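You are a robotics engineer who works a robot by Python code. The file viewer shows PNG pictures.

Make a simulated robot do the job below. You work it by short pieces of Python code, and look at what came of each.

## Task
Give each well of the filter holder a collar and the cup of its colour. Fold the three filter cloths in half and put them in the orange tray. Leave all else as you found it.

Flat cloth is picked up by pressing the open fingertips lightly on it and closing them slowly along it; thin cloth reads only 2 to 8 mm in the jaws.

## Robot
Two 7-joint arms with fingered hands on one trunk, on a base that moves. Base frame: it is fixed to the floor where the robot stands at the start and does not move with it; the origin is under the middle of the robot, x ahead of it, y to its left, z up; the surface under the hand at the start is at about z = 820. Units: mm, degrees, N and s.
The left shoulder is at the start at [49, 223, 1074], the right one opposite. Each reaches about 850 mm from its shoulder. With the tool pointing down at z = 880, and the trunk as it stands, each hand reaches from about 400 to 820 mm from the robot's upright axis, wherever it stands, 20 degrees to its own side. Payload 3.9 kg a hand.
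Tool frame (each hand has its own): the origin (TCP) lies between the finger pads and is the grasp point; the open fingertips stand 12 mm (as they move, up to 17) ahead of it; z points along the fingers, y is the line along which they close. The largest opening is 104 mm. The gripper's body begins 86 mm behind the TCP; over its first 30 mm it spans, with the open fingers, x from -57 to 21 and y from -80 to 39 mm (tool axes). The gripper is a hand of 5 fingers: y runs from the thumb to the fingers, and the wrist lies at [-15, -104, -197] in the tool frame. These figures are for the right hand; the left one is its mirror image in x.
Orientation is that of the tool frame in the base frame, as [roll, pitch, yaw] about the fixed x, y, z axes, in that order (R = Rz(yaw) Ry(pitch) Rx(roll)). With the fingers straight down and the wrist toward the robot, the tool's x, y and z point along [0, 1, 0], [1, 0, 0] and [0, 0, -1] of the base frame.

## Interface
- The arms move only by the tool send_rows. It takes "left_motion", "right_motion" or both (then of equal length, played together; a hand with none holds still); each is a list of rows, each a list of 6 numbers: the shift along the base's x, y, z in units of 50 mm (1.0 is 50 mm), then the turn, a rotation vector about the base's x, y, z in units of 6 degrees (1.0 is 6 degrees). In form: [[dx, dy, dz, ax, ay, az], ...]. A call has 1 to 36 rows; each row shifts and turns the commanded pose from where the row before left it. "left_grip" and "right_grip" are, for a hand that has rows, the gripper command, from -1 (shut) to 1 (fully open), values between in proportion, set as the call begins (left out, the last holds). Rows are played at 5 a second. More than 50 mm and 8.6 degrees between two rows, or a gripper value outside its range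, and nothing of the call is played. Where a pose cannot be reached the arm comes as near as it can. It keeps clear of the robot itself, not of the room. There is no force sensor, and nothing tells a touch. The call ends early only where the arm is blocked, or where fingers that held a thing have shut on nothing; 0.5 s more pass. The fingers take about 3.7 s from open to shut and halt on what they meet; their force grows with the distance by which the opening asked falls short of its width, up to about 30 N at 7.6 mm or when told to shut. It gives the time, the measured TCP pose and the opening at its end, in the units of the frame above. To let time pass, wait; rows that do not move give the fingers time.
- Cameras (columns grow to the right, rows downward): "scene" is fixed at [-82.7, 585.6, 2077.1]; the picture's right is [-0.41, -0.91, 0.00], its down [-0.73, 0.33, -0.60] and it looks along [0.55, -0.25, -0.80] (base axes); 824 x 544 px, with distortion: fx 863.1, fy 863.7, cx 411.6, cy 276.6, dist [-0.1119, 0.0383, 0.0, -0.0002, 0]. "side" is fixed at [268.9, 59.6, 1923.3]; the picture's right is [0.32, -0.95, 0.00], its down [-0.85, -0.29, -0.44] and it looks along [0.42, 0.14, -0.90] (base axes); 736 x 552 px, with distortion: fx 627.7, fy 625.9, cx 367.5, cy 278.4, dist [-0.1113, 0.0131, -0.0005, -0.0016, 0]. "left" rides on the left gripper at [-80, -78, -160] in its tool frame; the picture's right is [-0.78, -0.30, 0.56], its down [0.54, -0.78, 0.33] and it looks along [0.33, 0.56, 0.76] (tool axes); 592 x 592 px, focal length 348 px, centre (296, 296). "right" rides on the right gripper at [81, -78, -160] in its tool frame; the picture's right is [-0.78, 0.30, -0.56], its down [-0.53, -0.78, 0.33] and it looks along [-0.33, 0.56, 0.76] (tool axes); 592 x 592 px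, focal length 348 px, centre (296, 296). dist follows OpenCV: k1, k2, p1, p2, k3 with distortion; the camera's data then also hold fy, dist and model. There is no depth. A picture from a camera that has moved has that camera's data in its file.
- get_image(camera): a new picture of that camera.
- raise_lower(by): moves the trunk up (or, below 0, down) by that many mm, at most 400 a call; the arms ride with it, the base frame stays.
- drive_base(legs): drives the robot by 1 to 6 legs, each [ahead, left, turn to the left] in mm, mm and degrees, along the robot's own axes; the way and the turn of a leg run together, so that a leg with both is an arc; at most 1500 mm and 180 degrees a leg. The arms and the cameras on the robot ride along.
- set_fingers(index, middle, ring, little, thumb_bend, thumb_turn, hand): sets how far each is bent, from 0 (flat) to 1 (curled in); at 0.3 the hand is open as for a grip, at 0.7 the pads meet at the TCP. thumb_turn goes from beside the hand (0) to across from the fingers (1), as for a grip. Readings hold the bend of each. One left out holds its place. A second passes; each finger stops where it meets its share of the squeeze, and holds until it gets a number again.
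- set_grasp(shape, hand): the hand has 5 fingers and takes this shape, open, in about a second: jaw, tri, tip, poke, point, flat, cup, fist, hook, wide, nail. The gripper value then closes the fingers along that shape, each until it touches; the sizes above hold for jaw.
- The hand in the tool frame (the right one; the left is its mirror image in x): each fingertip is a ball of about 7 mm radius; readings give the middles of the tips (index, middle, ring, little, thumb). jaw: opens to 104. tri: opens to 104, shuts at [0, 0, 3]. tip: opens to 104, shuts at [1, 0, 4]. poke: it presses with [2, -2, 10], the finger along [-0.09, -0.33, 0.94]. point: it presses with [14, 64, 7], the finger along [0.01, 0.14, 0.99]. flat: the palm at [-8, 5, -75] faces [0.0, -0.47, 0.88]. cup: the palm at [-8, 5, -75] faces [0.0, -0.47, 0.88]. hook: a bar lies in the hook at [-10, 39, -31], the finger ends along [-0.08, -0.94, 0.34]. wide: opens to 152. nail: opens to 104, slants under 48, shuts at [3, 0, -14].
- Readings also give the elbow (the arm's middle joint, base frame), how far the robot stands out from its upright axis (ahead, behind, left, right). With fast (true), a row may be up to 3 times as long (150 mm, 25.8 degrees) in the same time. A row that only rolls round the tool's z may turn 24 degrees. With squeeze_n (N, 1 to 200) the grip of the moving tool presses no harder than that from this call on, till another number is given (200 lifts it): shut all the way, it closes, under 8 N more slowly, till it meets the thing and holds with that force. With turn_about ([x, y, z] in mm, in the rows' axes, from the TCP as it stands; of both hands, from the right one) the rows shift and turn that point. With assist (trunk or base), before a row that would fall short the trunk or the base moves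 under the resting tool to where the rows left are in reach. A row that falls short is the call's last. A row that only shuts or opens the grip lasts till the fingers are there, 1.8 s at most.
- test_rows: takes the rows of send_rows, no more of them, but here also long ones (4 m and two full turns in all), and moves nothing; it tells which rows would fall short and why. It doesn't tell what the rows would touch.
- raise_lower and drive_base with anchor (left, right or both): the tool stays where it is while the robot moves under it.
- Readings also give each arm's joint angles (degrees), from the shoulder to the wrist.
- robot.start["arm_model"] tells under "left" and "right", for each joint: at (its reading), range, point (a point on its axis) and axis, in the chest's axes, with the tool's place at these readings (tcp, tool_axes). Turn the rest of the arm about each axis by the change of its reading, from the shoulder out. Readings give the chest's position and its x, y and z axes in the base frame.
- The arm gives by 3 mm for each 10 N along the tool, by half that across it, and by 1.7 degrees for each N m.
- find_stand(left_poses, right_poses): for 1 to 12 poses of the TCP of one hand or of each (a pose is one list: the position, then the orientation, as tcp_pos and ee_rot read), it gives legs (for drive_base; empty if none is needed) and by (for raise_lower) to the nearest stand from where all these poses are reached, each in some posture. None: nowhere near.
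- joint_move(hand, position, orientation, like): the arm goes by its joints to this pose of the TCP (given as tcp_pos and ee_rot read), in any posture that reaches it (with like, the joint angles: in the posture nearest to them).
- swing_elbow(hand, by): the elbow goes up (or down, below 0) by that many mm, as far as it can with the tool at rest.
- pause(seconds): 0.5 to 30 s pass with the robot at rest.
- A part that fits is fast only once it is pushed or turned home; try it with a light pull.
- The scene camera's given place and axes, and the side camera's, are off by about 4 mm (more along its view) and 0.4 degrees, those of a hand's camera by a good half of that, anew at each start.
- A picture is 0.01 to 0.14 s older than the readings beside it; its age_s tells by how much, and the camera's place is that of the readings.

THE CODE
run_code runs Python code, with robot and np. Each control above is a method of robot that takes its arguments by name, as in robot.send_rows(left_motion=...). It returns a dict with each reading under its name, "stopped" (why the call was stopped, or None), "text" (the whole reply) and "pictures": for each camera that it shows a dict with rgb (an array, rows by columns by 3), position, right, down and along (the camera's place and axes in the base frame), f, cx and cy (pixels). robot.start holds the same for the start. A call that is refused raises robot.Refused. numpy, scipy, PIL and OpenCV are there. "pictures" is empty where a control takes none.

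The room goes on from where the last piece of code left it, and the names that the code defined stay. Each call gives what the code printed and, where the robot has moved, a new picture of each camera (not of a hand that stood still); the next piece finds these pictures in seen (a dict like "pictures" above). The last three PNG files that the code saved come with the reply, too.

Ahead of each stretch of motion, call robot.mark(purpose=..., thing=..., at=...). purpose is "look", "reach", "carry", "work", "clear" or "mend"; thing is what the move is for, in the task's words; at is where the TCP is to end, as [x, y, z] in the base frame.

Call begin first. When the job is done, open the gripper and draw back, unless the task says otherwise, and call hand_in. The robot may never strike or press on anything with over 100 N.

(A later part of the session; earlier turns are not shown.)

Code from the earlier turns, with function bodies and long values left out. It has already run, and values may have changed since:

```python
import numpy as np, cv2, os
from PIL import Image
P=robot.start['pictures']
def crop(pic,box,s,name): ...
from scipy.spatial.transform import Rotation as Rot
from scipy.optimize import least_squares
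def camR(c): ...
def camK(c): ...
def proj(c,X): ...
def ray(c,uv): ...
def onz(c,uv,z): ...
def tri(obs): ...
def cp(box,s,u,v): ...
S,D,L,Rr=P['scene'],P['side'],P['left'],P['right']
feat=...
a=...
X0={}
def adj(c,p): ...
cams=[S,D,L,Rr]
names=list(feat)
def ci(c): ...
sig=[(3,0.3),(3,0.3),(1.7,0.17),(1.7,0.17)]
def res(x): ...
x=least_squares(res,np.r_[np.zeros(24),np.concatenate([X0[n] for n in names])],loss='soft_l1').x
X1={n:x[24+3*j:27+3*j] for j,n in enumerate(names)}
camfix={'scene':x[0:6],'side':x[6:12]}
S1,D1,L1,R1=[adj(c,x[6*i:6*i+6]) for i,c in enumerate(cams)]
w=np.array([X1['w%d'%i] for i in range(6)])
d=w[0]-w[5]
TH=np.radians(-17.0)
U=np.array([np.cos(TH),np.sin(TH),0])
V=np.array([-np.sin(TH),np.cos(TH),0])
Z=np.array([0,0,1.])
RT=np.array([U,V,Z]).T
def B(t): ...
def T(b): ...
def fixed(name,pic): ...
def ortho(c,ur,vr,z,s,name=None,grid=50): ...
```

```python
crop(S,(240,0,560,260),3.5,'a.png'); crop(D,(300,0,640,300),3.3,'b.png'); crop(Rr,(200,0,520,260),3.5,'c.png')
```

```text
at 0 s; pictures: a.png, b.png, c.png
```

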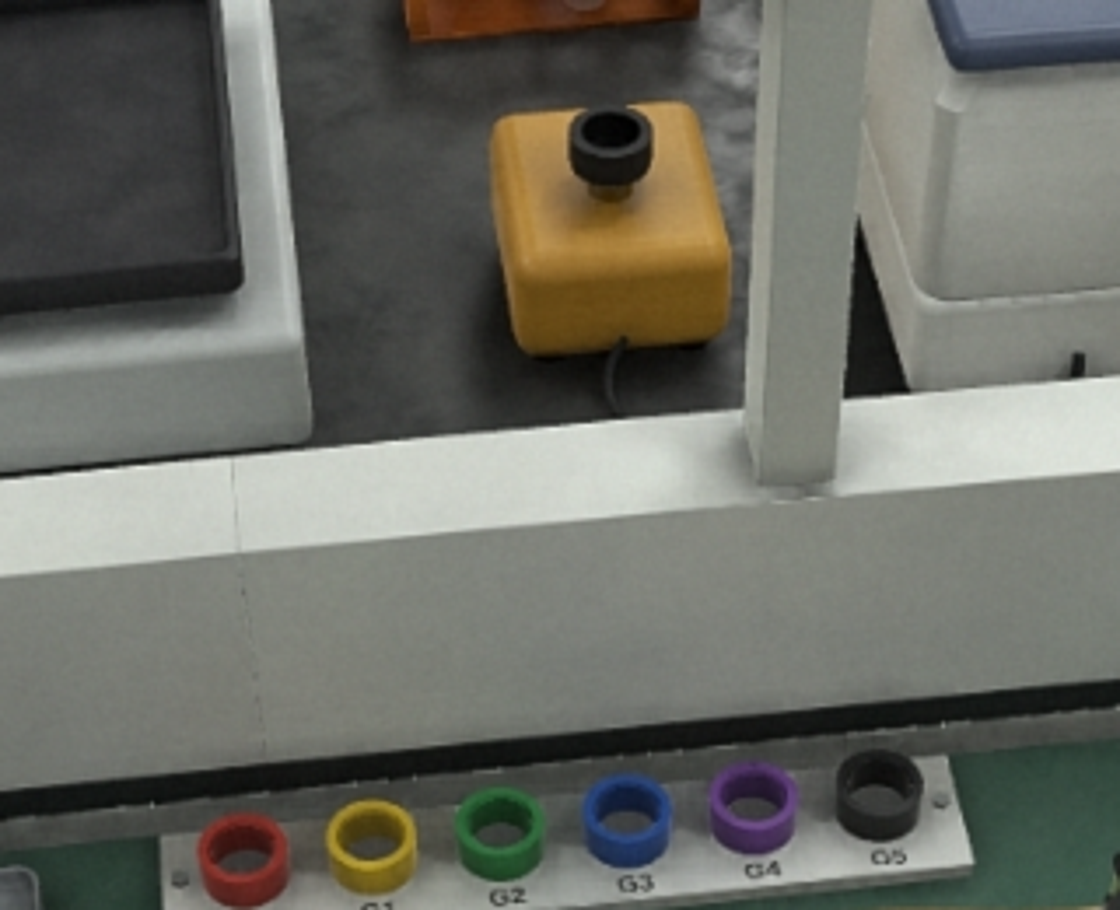

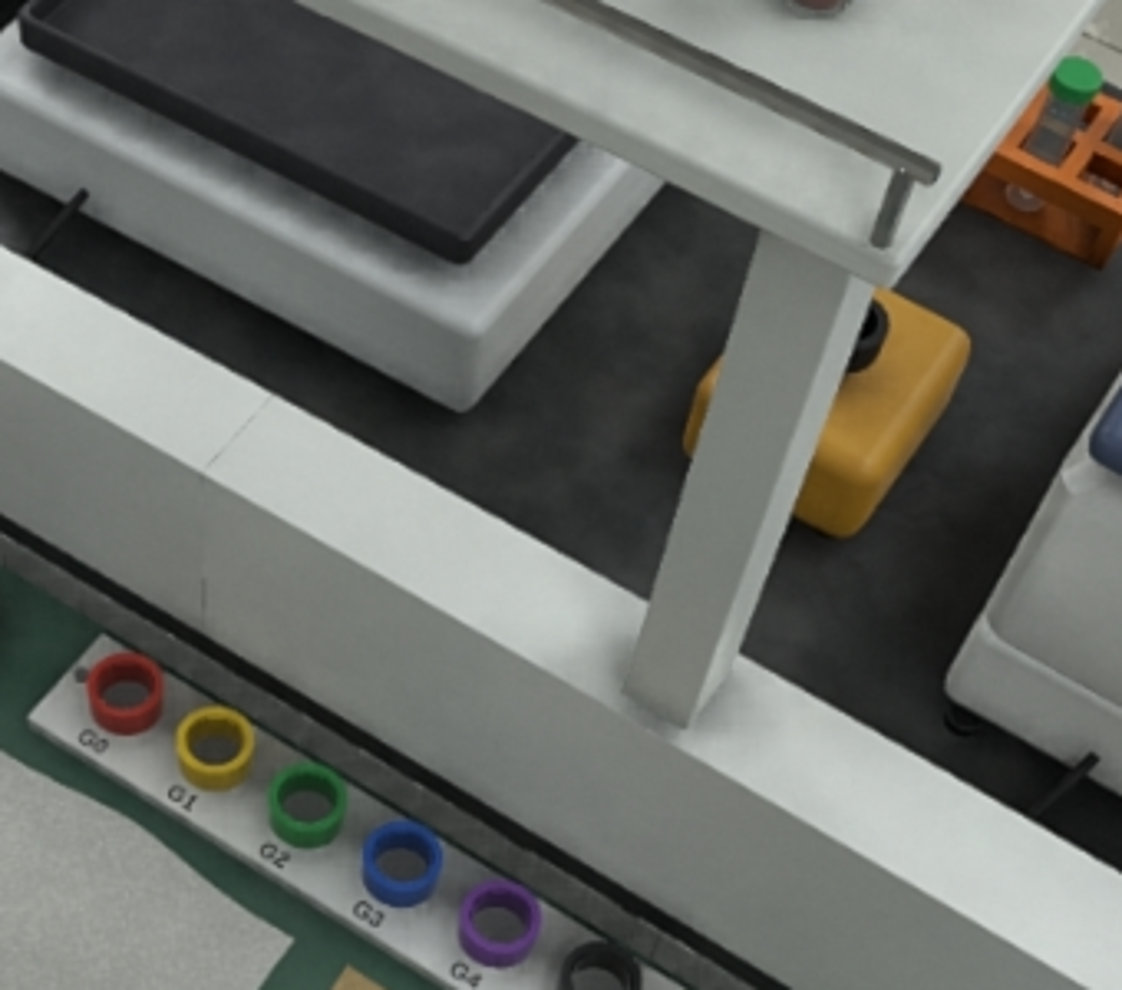

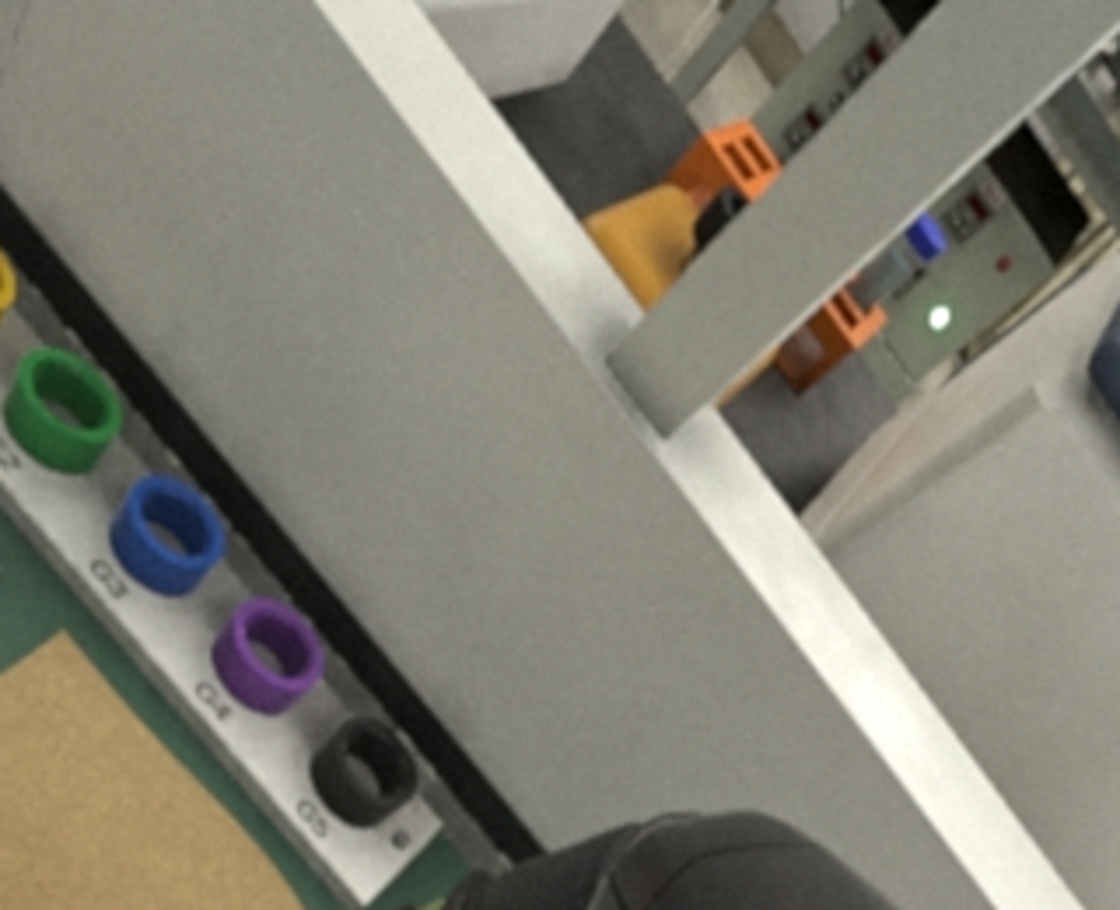

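```python
s_=lambda u,v:(S1,cp((240,0),3.5,u,v)); d_=lambda u,v:(D1,cp((300,0),3.3,u,v)); r_=lambda u,v:(R1,cp((200,0),3.5,u,v))
for n,o in {'seam_near':[s_(238,551),d_(206,470)],'seam_far':[s_(232,460),d_(272,394)],'post_l':[s_(757,485),d_(622,690),r_(607,360)],'post_r':[s_(834,481),d_(686,727),r_(666,437)]}.items():
    X,r=tri(o);print(n,T(X),r)
# lines along v: triangulate in the (u,z) plane
def line_uz(obs):
    A=[];b=[]
    for c,uv in obs:
        p=T(c['position']);d=T(ray(c,uv)[0]); n=np.array([-d[2],d[0]]);n/=np.linalg.norm(n)
        A.append(n);b.append(n@p[[0,2]])
    A=np.array(A);b=np.array(b);x=np.linalg.lstsq(A,b,rcond=None)[0];return x,A@x-b
print('black top',line_uz([s_(560,737),d_(350,722),r_(250,485)]))
print('black bot',line_uz([s_(560,765),d_(350,745),r_(250,555)]))
def circ(c,ctr,r,n=64):
    a=np.linspace(0,2*np.pi,n); return proj(c,np.array(ctr)+r*np.c_[np.cos(a),np.sin(a),0*a])
def show(c,box,s,curves,name=None,cols=None):
    im=np.array(Image.fromarray(c['rgb']).crop(box).resize((int((box[2]-box[0])*s),int((box[3]-box[1])*s)),Image.BICUBIC))
    for i,p in enumerate(curves):
        q=(np.atleast_2d(p)-np.array(box[:2])+0.5)*s-0.5
        col=(255,0,255) if cols is None else cols[i]
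        if len(q)==1: cv2.drawMarker(im,tuple(int(round(t)) for t in q[0]),col,cv2.MARKER_CROSS,10,1)
        else: cv2.polylines(im,[np.round(q*16).astype(np.int32)],False,col,1,cv2.LINE_AA,4)
    if name: Image.fromarray(im).save(name)
    return im
cs=[]
for n in ['purple','red','blue','yellow','black','green']:
    p=X1[n].copy();p[2]=872.5
    cs+=[circ(L1,p,17),circ(L1,p-[0,0,22],17),circ(L1,p-[0,0,38],17),circ(L1,p-[0,0,50],10)]
for n in range(6):
    p=X1['c%d'%n].copy();p[2]=845
    cs+=[circ(L1,p,21),circ(L1,p,12),circ(L1,p-[0,0,8],21),circ(L1,p-[0,0,22],17)]
show(L1,(170,85,330,265),7,cs,'a.png')
cs=[]
for n in range(6):
    p=X1['w%d'%n].copy();p[2]=853.5
    cs+=[circ(D1,p,24),circ(D1,p,18),circ(D1,p-[0,0,23.5],24)]
show(D1,(300,185,520,340),6,cs,'b.png');
```

```text
seam_near [ 834.1  573.8 1004.9] [-0.1 -0.1  0.   0.1]
seam_far [ 897.8  573.3 1007.9] [-0.3 -0.4  0.   0.5]
post_l [ 840.7  308.8 1010. ] [ 1.  -0.3  0.5  0.  -1.  -0.6]
post_r [ 838.6  270.6 1011.3] [ 0.5 -0.8 -0.2  0.2 -0.5 -0. ]
black top (array([826.5, 851.1]), array([ 1.5, -0.7, -0.8]))
black bot (array([828.2, 824. ]), array([ 0.1, -0. , -0. ]))
at 0 s; pictures: a.png, b.png
```

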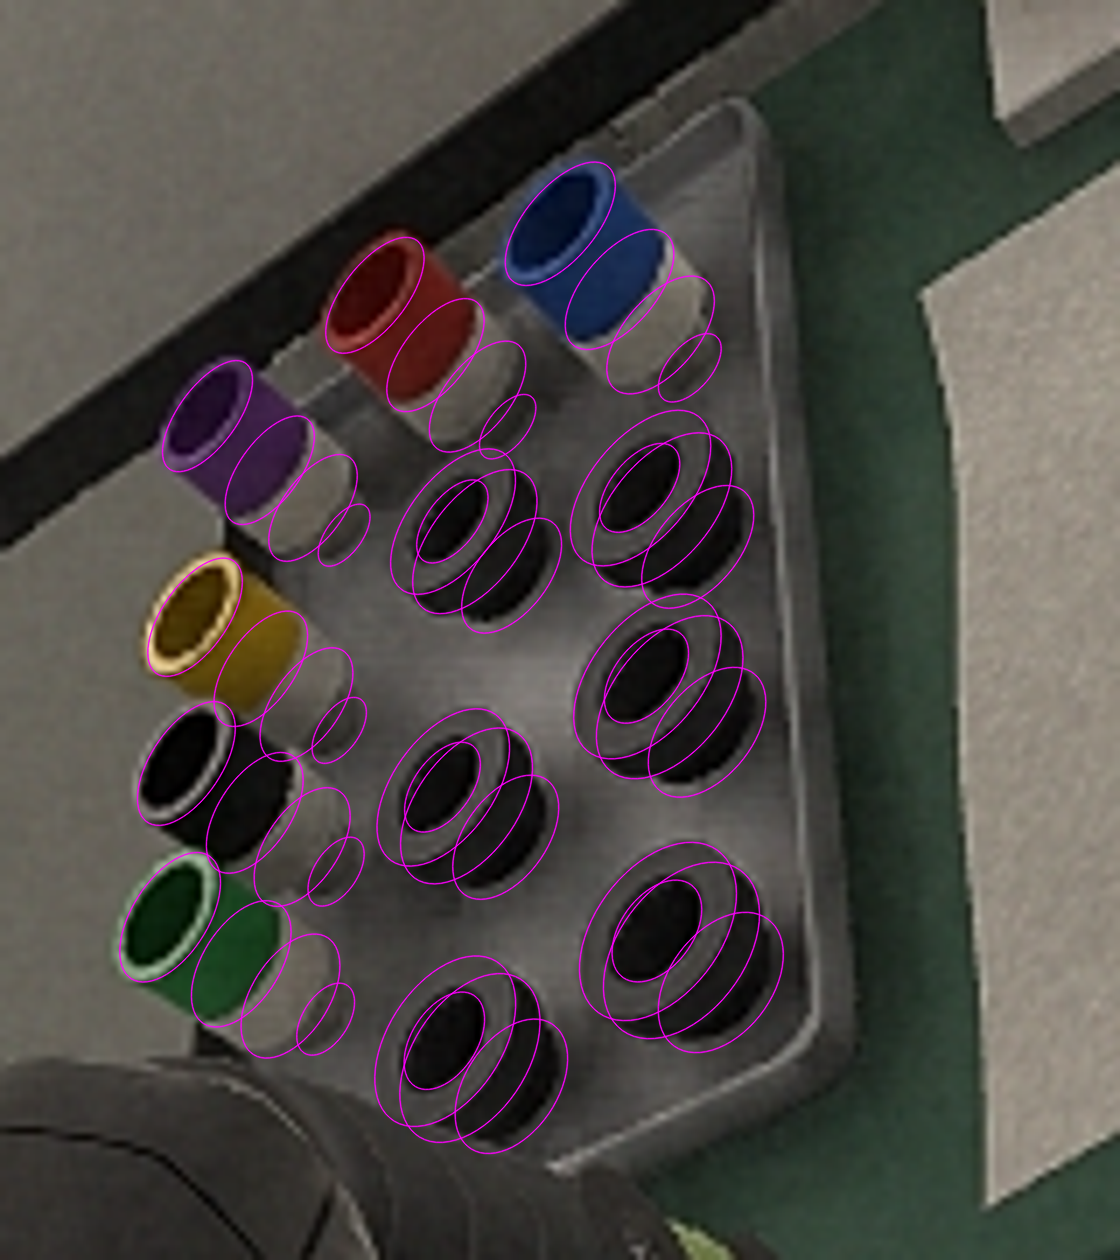

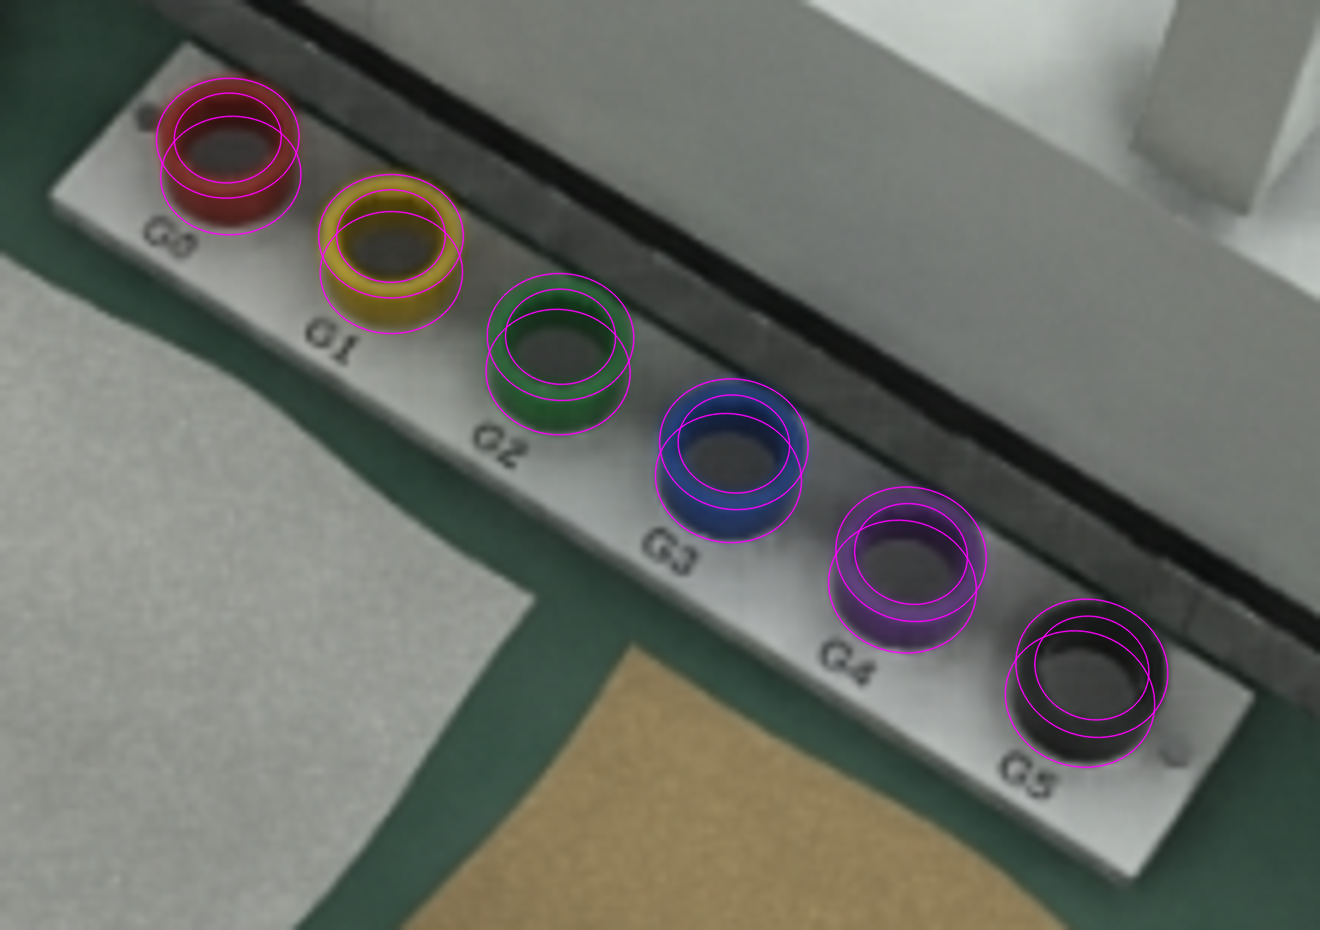

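```python
AM=robot.start['arm_model']
def Rtool(yaw,tilt_y=0,tilt_x=0):
    # yaw: direction of the tool's y in the bench frame (0 = away from the robot, + = left)
    a=np.radians(yaw)+TH
    y=np.array([np.cos(a),np.sin(a),0]);z=np.array([0,0,-1.]);x=np.cross(y,z)
    return np.array([x,y,z]).T@Rot.from_euler('y',tilt_y,degrees=True).as_matrix()@Rot.from_euler('x',tilt_x,degrees=True).as_matrix()
def eul(R): return Rot.from_matrix(R).as_euler('xyz',degrees=True)
def Rof(e): return Rot.from_euler('xyz',e,degrees=True).as_matrix()
def fk(h,q):
    m=AM[h];R=np.eye(3);t=np.zeros(3);pts=[]
    for i in range(7):
        p=np.array(m['point'][i]);a=np.array(m['axis'][i]);a=a/np.linalg.norm(a)
        pts.append(R@p+t)
        Ri=Rot.from_rotvec(a*np.radians(q[i]-m['at'][i])).as_matrix()
        t=t+R@(p-Ri@p);R=R@Ri
    return R@np.array(m['tcp'])+t,R@np.array(m['tool_axes']).T,np.array(pts)
st=robot.start
Cp=np.array(st['chest position']);Cr=np.array(st['chest axes']).T
p,R,pts=fk('left',st['left_joint angles']);print(Cr@p+Cp,eul(Cr@R));print(pts@Cr.T+Cp)
def chest_at(u,v,head,dz=0):
    Rz=Rot.from_euler('z',np.radians(head)+TH).as_matrix()
    return B([u,v,0])+Rz@np.array([12.7,3.3,1079.2+dz]),Rz@Cr
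def ik(h,ch,p,R,q0,w=0.02):
    lo,hi=np.array(AM[h]['range']).T
    pc=ch[1].T@(p-ch[0]);Rc=ch[1].T@R
    def f(q):
        a,b,_=fk(h,q)
        return np.r_[a-pc,Rot.from_matrix(b@Rc.T).as_rotvec()*300,(q-q0)*w]
    s=least_squares(f,np.clip(q0,lo+2.1,hi-2.1),bounds=(lo+2,hi-2))
    return s.x,np.linalg.norm(s.fun[:6])
tg={n:T(X1[n]) for n in names}
poses=[list(B([*tg[n][:2],860]))+list(eul(Rtool(0))) for n in ['purple','green','c5','w0','w5']]
print(robot.find_stand(left_poses=poses))
for stand in [(100,330,0),(150,330,0),(150,380,0),(100,330,-15),(130,350,-10)]:
    ch=chest_at(*stand);print(stand)
    for n,yaw in [('purple',20),('green',20),('c5',20),('w0',0),('w5',0)]:
        q,e=ik('left',ch,B([*tg[n][:2],860]),Rtool(yaw),np.array(st['left_joint angles']))
        print('  ',n,q,round(e,1))
print(T(onz(R1,[[60,525],[100,548],[125,585],[0,528]],250)))
print(onz(R1,[[60,525],[100,548],[125,585],[0,528]],250), onz(R1,[[60,525],[100,548],[125,585],[0,528]],100))
crop(Rr,(0,440,300,592),4,'a.png');crop(S,(600,340,824,544),4,'b.png')
```

```text
[ 405.3  473.  1013.3] [-180.   -0.   90.]
[[  49.1  153.6 1074.3]
 [  49.2  223.1 1074.4]
 [  59.8  316.2 1044.8]
 [  99.3  536.1  989.5]
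 [ 168.7  533.3 1059.7]
 [ 300.9  487.9 1210.5]
 [ 334.   487.9 1166.6]]
{'stopped': None, 'text': 'legs: [[375.0, 225.0, 0.0]]\nby: 0.0', 'legs': [[375.0, 225.0, 0.0]], 'by': 0.0, 'pictures': {}}
(100, 330, 0)
   purple [ 62.2  41.9 -13.3  62.   32.5 -77.9   9. ] 0.0
   green [ 18.7  60.   12.7 103.5  48.1 -84.6  23. ] 0.0
   c5 [ 16.4  55.2   8.4 127.9  41.6 -97.7  41.3] 0.0
   w0 [ 62.2  24.  -24.2  78.   28.5 -86.   16.4] 0.0
   w5 [ 75.3 -14.7 -41.1  50.1   9.7 -82.5  41. ] 0.0
(150, 330, 0)
   purple [ 51.1  48.1  -8.6  77.   37.1 -82.2  13.8] 0.0
   green [  6.7  55.2  28.6 112.2  48.  -89.7  19.7] 0.0
   c5 [   4.7   51.2   22.2  136.6   42.6 -101.5   38.5] 0.0
   w0 [ 55.6  28.6 -22.8  92.4  30.4 -91.5  21.1] 0.0
   w5 [ 68.7 -11.  -44.3  68.    9.1 -92.6  45.1] 0.0
(150, 380, 0)
   purple [ 49.7  45.5 -10.4  84.6  34.2 -86.2  20.5] 0.0
   green [  8.2  55.1  22.7 119.8  45.7 -92.5  28.4] 0.0
   c5 [  12.8   52.9    8.4  141.5   39.8 -105.8   49.3] 0.0
   w0 [ 57.   23.6 -26.6  93.1  26.5 -93.6  25.6] 0.0
   w5 [ 72.2 -18.5 -45.4  57.    7.4 -88.8  47.7] 0.0
(100, 330, -15)
   purple [ 31.1  64.5   7.   75.   46.1 -76.4  16.3] 0.0
   green [ -2.9  46.4  55.1 109.6  42.4 -96.1   8.8] 0.0
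   c5 [  -5.3   40.    48.2  135.1   39.  -107.    26.1] 0.0
   w0 [ 46.9  44.4 -11.1  93.3  35.3 -89.2  22.6] 0.0
   w5 [ 67.2   5.3 -36.5  73.6  10.1 -94.8  44.6] 0.0
(130, 350, -10)
   purple [ 35.   59.7   2.4  83.   42.8 -80.8  20. ] 0.0
   green [ -1.7  46.7  47.8 116.3  43.5 -97.   14.4] 0.0
   c5 [  -3.5   42.7   38.9  140.5   39.6 -107.9   33.4] 0.0
   w0 [ 49.6  38.  -16.3  97.4  32.2 -92.6  25.2] 0.0
   w5 [ 68.   -2.4 -40.7  71.9   8.7 -95.3  46.9] 0.0
[[259.5 112.1 250. ]
 [271.9  15.4 250. ]
 [252.6 -79.1 250. ]
 [202.2 193.2 250. ]]
[[ 280.9   31.3  250. ]
 [ 264.6  -64.8  250. ]
 [ 218.5 -149.5  250. ]
 [ 249.9  125.6  250. ]] [[ 263.6   13.6  100. ]
 [ 244.7  -97.3  100. ]
 [ 191.5 -195.   100. ]
 [ 227.7  122.4  100. ]]
at 0 s; pictures: scene, side, a.png, b.png
```

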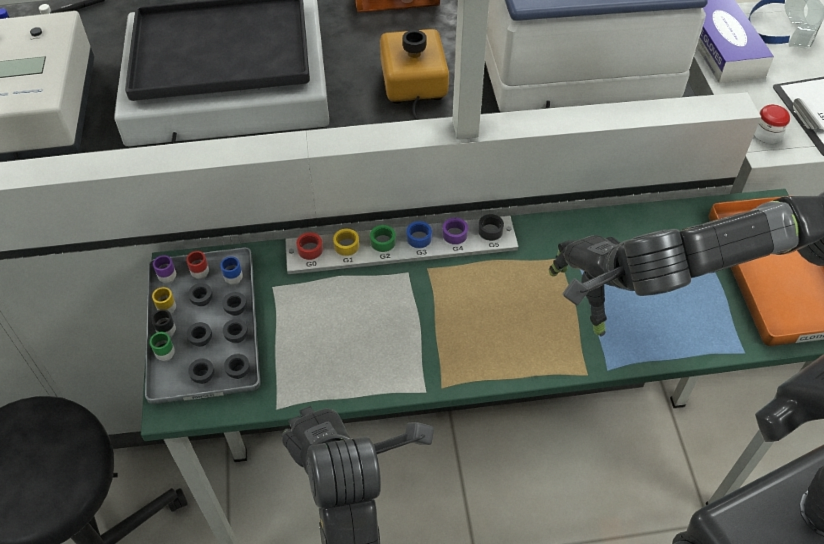

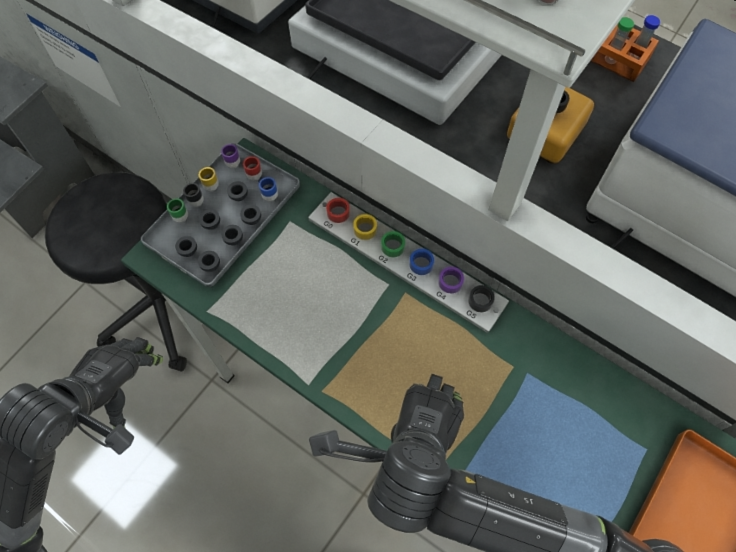

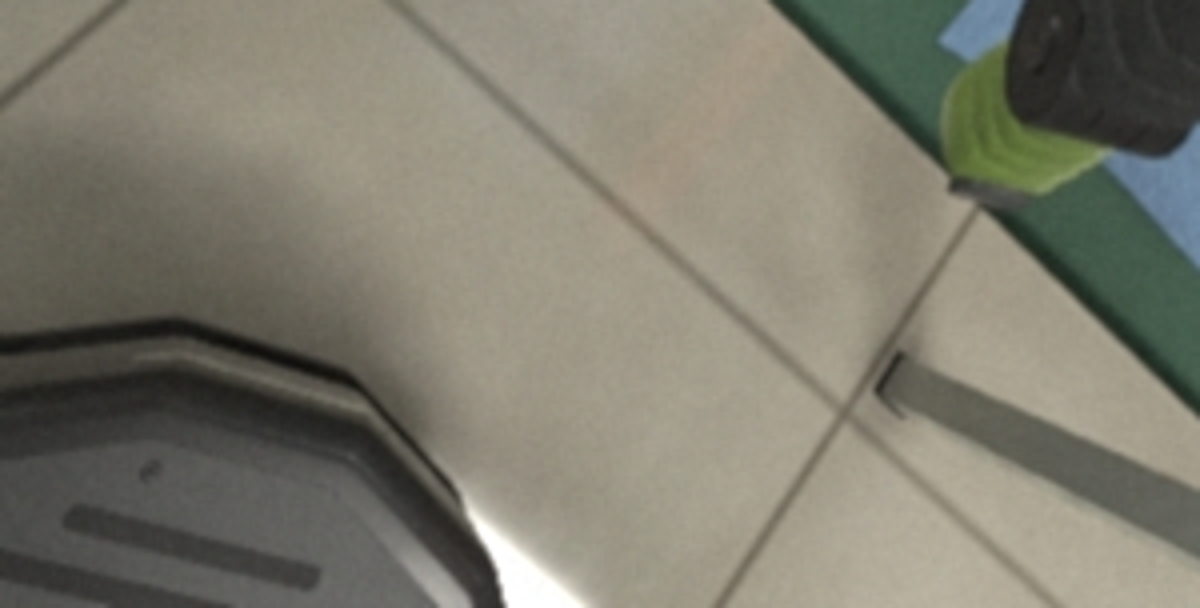

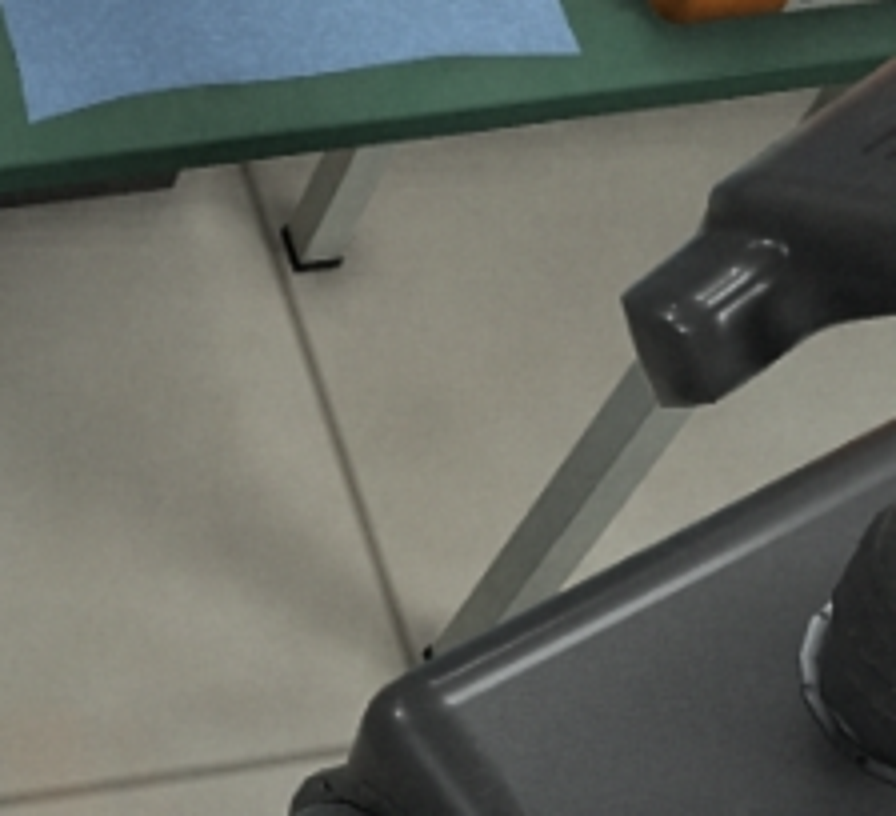

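```python
def ik2(h,ch,p,R,q0=None):
    lo,hi=np.array(AM[h]['range']).T
    pc=ch[1].T@(p-ch[0]);Rc=ch[1].T@R
    q0=np.array([40,40,0,90,35,-85,20.]) if q0 is None else q0
    def f(q):
        a,b,_=fk(h,q)
        m=np.minimum(q-lo,hi-q)
        return np.r_[a-pc,Rot.from_matrix(b@Rc.T).as_rotvec()*300,(q-q0)*0.003,np.maximum(0,30-m)*0.03]
    s=least_squares(f,np.clip(q0,lo+2.1,hi-2.1),bounds=(lo+1,hi-1))
    return s.x,np.linalg.norm(s.fun[:6])
for stand in [(120,300,-10),(120,330,-12),(110,300,-15),(130,280,-5),(100,300,-20)]:
    ch=chest_at(*stand);print(stand)
    for n,yaw,z in [('purple',0,863),('purple',-45,863),('black',-60,863),('c5',0,845),('c5',30,845),('c5',0,920),('c3',30,845),('w0',0,860),('w5',0,860),('w5',10,930)]:
        q,e=ik2('left',ch,B([*tg[n][:2],z]),Rtool(yaw))
        print('  ',n,yaw,q,round(e,1))
```

```text
(120, 300, -10)
   purple 0 [ 45.1  56.2   9.6  63.5  49.9 -80.7 -18.5] 0.0
   purple -45 [ 90.   53.3 -14.3   7.6  57.5 -89.2 -85.3] 2.0
   black -60 [ 35.8  82.3 -17.9  57.  115.1 -88.1 -79.5] 0.0
   c5 0 [-20.8  48.   52.7 127.2  59.9 -86.    9.9] 0.0
   c5 30 [-34.1  59.8  50.5 133.8  45.2 -87.5  55.1] 0.0
   c5 0 [-31.1  60.7  67.2 126.9  72.4 -87.2  17.8] 0.0
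   c3 30 [-11.8  67.4  28.8 121.3  43.8 -86.8  55.7] 0.0
   w0 0 [ 50.6  46.8 -19.2  92.8  40.5 -85.6  23.7] 0.0
   w5 0 [ 81.   15.5 -66.3  77.5  36.1 -87.7  62.4] 0.0
   w5 10 [101.7  15.1 -86.3  74.1  56.  -88.   78.1] 0.0
(120, 330, -12)
   purple 0 [ 37.4  56.5  14.5  71.6  49.9 -82.3 -12.9] 0.0
   purple -45 [ 68.5  63.6 -24.7  36.8  85.7 -87.7 -68.4] 0.0
   black -60 [  0.9  79.7  20.9  66.9 110.6 -87.7 -72.7] 0.0
   c5 0 [-24.1  47.2  53.6 132.2  58.5 -86.1  15.3] 0.0
   c5 30 [-36.9  60.3  51.  138.2  44.1 -89.7  61.2] 0.0
   c5 0 [-35.2  60.1  70.1 131.9  71.9 -87.3  23.4] 0.0
   c3 30 [-18.   70.   31.5 125.5  44.1 -87.4  63. ] 0.0
   w0 0 [ 50.8  49.  -22.7  95.9  41.  -85.8  29.6] 0.0
   w5 0 [ 82.4  14.  -68.   75.3  36.4 -87.8  64.8] 0.0
   w5 10 [102.6  13.1 -87.8  71.5  56.9 -88.1  79.8] 0.0
(110, 300, -15)
   purple 0 [ 36.4  59.7  19.4  63.7  50.9 -80.8 -19.3] 0.0
   purple -45 [ 88.7  59.3 -13.7   7.6  58.5 -89.8 -86.1] 1.9
   black -60 [ -8.3  82.4  27.7  56.4 114.1 -89.5 -80.4] 0.0
   c5 0 [-26.7  44.2  61.3 127.   61.1 -86.1   7.9] 0.0
   c5 30 [-37.   52.5  57.7 134.   44.9 -89.1  50.6] 0.0
   c5 0 [-36.8  55.5  75.8 126.7  72.9 -88.4  15.4] 0.0
   c3 30 [-23.4  62.9  43.  121.8  43.6 -87.3  53. ] 0.0
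   w0 0 [ 44.1  51.6 -11.8  94.4  41.8 -85.5  23.8] 0.0
   w5 0 [ 81.5  22.9 -67.2  81.   38.2 -87.8  64.7] 0.0
   w5 10 [102.8  22.2 -88.2  77.8  57.3 -88.1  79.9] 0.0
(130, 280, -5)
   purple 0 [ 55.   51.7   2.8  57.3  47.7 -80.1 -22.6] 0.0
   purple -45 [ 91.6  49.5 -32.    7.3  73.5 -87.  -85.4] 14.3
   black -60 [ 67.2  76.  -47.5  49.8 113.2 -90.7 -82.6] 0.0
   c5 0 [-13.7  50.7  45.2 123.9  60.2 -85.9   7.6] 0.0
   c5 30 [-24.2  62.3  41.3 130.8  45.4 -87.1  52. ] 0.0
   c5 0 [-21.2  64.   56.8 123.7  72.2 -87.   15.3] 0.0
   c3 30 [  2.2  67.7  15.4 118.2  43.8 -86.1  52.6] 0.0
   w0 0 [ 54.   41.8 -21.2  89.7  39.5 -85.6  19.8] 0.0
   w5 0 [ 79.9  11.5 -64.8  77.   34.6 -87.6  59.4] 0.0
   w5 10 [100.5  11.6 -84.2  73.7  54.7 -87.9  75.8] 0.0
(100, 300, -20)
   purple 0 [ 28.4  60.9  32.2  63.2  49.  -82.4 -21.9] 0.0
   purple -45 [ 86.9  65.6 -15.1   7.5  62.  -90.1 -86.9] 3.3
   black -60 [-34.   79.   56.   55.  112.2 -91.5 -81.6] 0.0
   c5 0 [-31.4  40.   68.9 126.3  62.3 -86.1   5.6] 0.0
   c5 30 [-38.2  45.5  64.  133.7  44.6 -90.7  45.7] 0.0
   c5 0 [-38.7  50.1  81.9 126.1  72.9 -90.8  12.4] 0.0
   c3 30 [-31.4  57.8  53.8 121.9  43.7 -87.4  50.2] 0.0
   w0 0 [ 35.8  55.5  -2.3  95.7  42.8 -85.4  23.3] 0.0
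   w5 0 [ 81.3  30.3 -67.3  84.3  39.7 -87.9  66.4] 0.0
   w5 10 [103.9  29.5 -89.9  81.2  58.1 -88.2  81.3] 0.0
at 0 s; pictures: none, as the robot has not moved
```

```python
last=dict(robot.start)
cmd={}
LOG=[]
def sync(h=None):
    for k in (['left','right'] if h is None else [h]):
        cmd[k]=[np.array(last[k+'_tcp_pos'],float),Rof(last[k+'_ee_rot'])]
def upd(r):
    for k,v in r.items():
        if k!='pictures': last[k]=v
    if r.get('stopped'): print('STOPPED:',r['stopped'])
    return r
def rep(hs=('left',)):
    for h in hs:
        R=RT.T@Rof(last[h+'_ee_rot'])
        print(h,'t=%.1f'%last['time'],'tcp',T(last[h+'_tcp_pos']),'cmd',T(cmd[h][0]),'yaw %.1f'%np.degrees(np.arctan2(R[1,1],R[0,1])),'rot err',np.degrees(Rot.from_matrix(Rof(last[h+'_ee_rot'])@cmd[h][1].T).as_rotvec()),'gap',last[h+'_finger_gap'],'q',np.array(last[h+'_joint angles']).round(0),'elbow',T(last[h+'_elbow']).round(0))
def basepose():
    x,y,hd=last['robot x, y, heading']; t=T([x,y,0]); return np.array([t[0],t[1],hd-np.degrees(TH)])
def leg_to(u,v,head):
    b=basepose(); d=np.array([u,v])-b[:2]; th=np.radians(head-b[2])
    a=-(np.radians(b[2])+th/2); c,s=np.cos(a),np.sin(a)
    d=np.array([[c,-s],[s,c]])@d/np.sinc(th/2/np.pi)
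    return [float(d[0]),float(d[1]),float(head-b[2])]
sync()
lg=leg_to(120,330,-12);print(lg)
robot.mark(purpose='reach',thing='collar',at=[float(a) for a in B([616,710,1011])])
r=upd(robot.drive_base(legs=[lg])); print(r['text']); sync(); print(basepose())
r=upd(robot.set_grasp(shape='tri',hand='left')); print(r['text'])
rep(('left','right'))
```

```text
[137.08366453160937, 329.3000783864143, -28.9]
time: 2.9
left_tcp_pos: [795.0, 510.6, 1010.5]
left_ee_rot: [-179.9, 0.2, 61.6]
left_finger_gap: 103.6
left_shape: jaw
left_bend: [0.3, 0.3, 0.3, 0.3, 0.3, 0.97]
left_fingertips: [[-5.9, 59.0, 3.8], [11.7, 59.1, 3.7], [28.3, 59.7, 0.5], [43.0, 56.9, -19.1], [-0.7, -60.0, 2.2]]
left_joint angles: [27.7, 71.4, 23.8, 111.0, 75.3, -101.5, 12.9]
left_elbow: [553.0, 709.0, 989.0]
right_tcp_pos: [659.7, 118.5, 1064.4]
right_ee_rot: [180.0, 0.1, 61.7]
right_finger_gap: 103.7
right_shape: jaw
right_bend: [0.3, 0.3, 0.3, 0.3, 0.3, 0.97]
right_fingertips: [[5.7, 58.1, 2.3], [-11.0, 59.0, 3.9], [-28.1, 59.0, 0.1], [-42.3, 57.4, -19.2], [-0.4, -58.9, 2.9]]
right_joint angles: [121.9, 8.0, -82.5, 94.0, 77.5, -96.4, 84.5]
right_elbow: [398.0, -99.0, 1210.0]
trunk travel left (down, up): [-196.0, 195.0]
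robot x, y, heading: [210.5, 286.1, -28.4]
stands out: [550.0, 420.0, 610.0, 300.0]
chest position: [222.1, 282.1, 1079.2]
chest axes: [[0.8715, -0.4706, -0.1378], [0.4748, 0.8801, -0.0028], [0.1226, -0.0629, 0.9905]]
[117.7 335.1 -11.4]
time: 3.8
left_tcp_pos: [794.3, 510.2, 1011.2]
left_ee_rot: [-179.9, 0.2, 61.6]
left_finger_gap: 102.1
left_shape: tri
left_bend: [0.31, 0.3, 0.92, 0.93, 0.3, 0.97]
left_fingertips: [[-7.7, 58.4, 3.2], [8.8, 59.2, 3.8], [24.7, -7.5, -51.2], [36.6, -9.4, -56.6], [-0.7, -60.0, 2.2]]
left_joint angles: [27.7, 71.4, 23.8, 111.0, 75.3, -101.5, 13.0]
left_elbow: [553.0, 709.0, 990.0]
right_tcp_pos: [658.9, 117.9, 1064.7]
right_ee_rot: [180.0, 0.1, 61.6]
right_finger_gap: 103.7
right_shape: jaw
right_bend: [0.3, 0.3, 0.3, 0.3, 0.3, 0.97]
right_fingertips: [[5.7, 58.1, 2.3], [-11.0, 59.0, 3.9], [-28.1, 59.0, 0.1], [-42.3, 57.4, -19.2], [-0.4, -58.9, 2.9]]
right_joint angles: [121.9, 8.1, -82.5, 94.1, 77.5, -96.4, 84.5]
right_elbow: [398.0, -99.0, 1210.0]
trunk travel left (down, up): [-196.0, 195.0]
robot x, y, heading: [210.5, 286.1, -28.4]
stands out: [550.0, 420.0, 610.0, 300.0]
chest position: [221.5, 281.8, 1079.2]
chest axes: [[0.8716, -0.4706, -0.1375], [0.4748, 0.8801, -0.0023], [0.1221, -0.0633, 0.9905]]
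left t=3.8 tcp [ 610.4  720.1 1011.2] cmd [ 611.   720.7 1010.5] yaw -11.4 rot err [0. 0. 0.] gap 102.1 q [  28.   71.   24.  111.   75. -102.   13.] elbow [322. 840. 990.]
right t=3.8 tcp [ 595.6  305.4 1064.7] cmd [ 596.2  306.2 1064.4] yaw -11.4 rot err [ 0.   0.  -0.1] gap 103.7 q [122.   8. -82.  94.  78. -96.  84.] elbow [ 410.   22. 1210.]
at 4 s; pictures: scene, right, left, side
```

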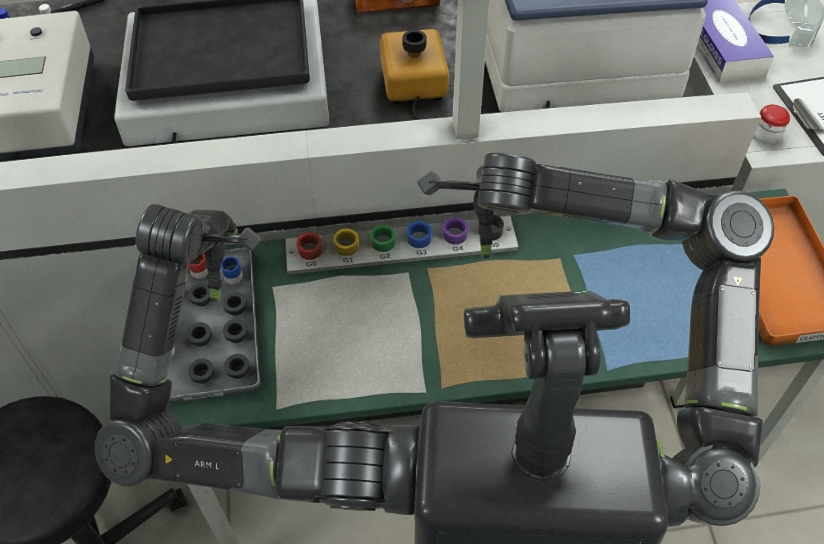

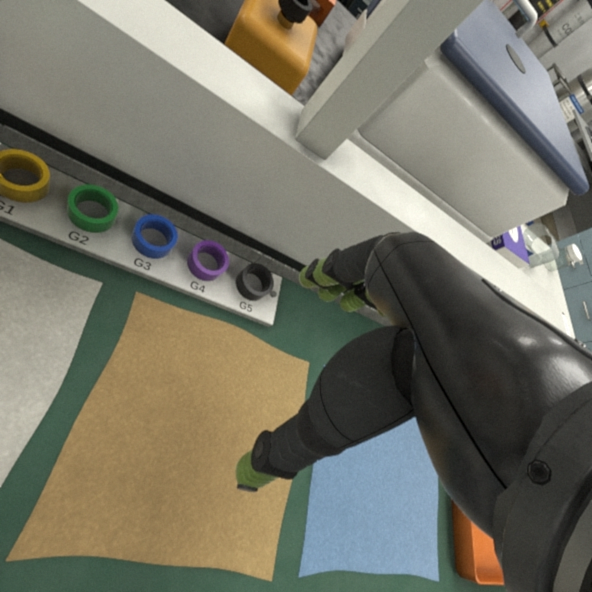

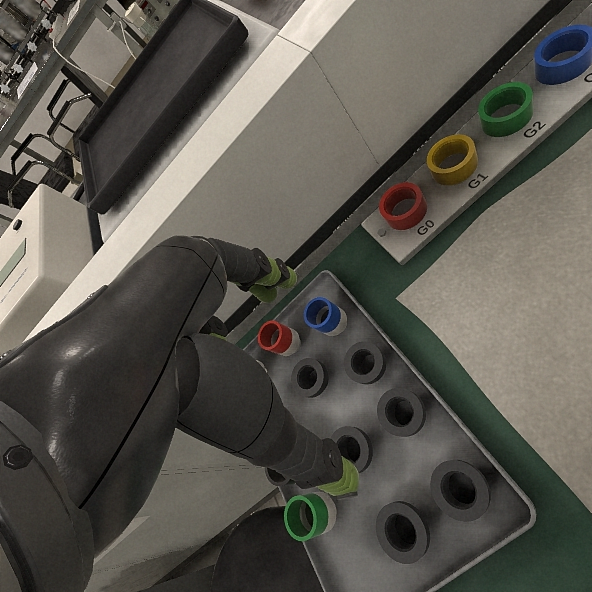

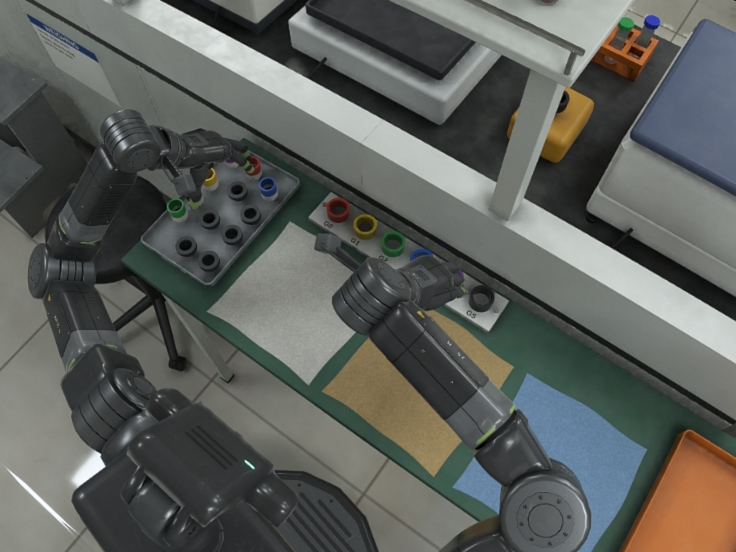

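```python
PICS=[{'left':L,'right':Rr,'scene':S,'side':D},dict(seen)]
L2=seen['left'];R2=seen['right']
cs=[]
for n in ['red','blue','green']:
    p=X1[n].copy();p[2]=872.5
    cs+=[circ(L2,p,17)]
for n in range(6):
    p=X1['c%d'%n].copy();p[2]=845
    cs+=[circ(L2,p,21),circ(L2,p,12)]
show(L2,(240,260,550,592),3.8,cs,'a.png')
cs=[];cs2=[]
for n in range(6):
    p=X1['w%d'%n].copy();p[2]=853.5
    cs+=[circ(L2,p,24),circ(L2,p,18)];cs2+=[circ(R2,p,24),circ(R2,p,18)]
show(L2,(350,10,592,270),5,cs,'b.png');
show(R2,(0,130,300,330),4.5,cs2,'c.png');
```

```text
at 4 s; pictures: a.png, b.png, c.png
```

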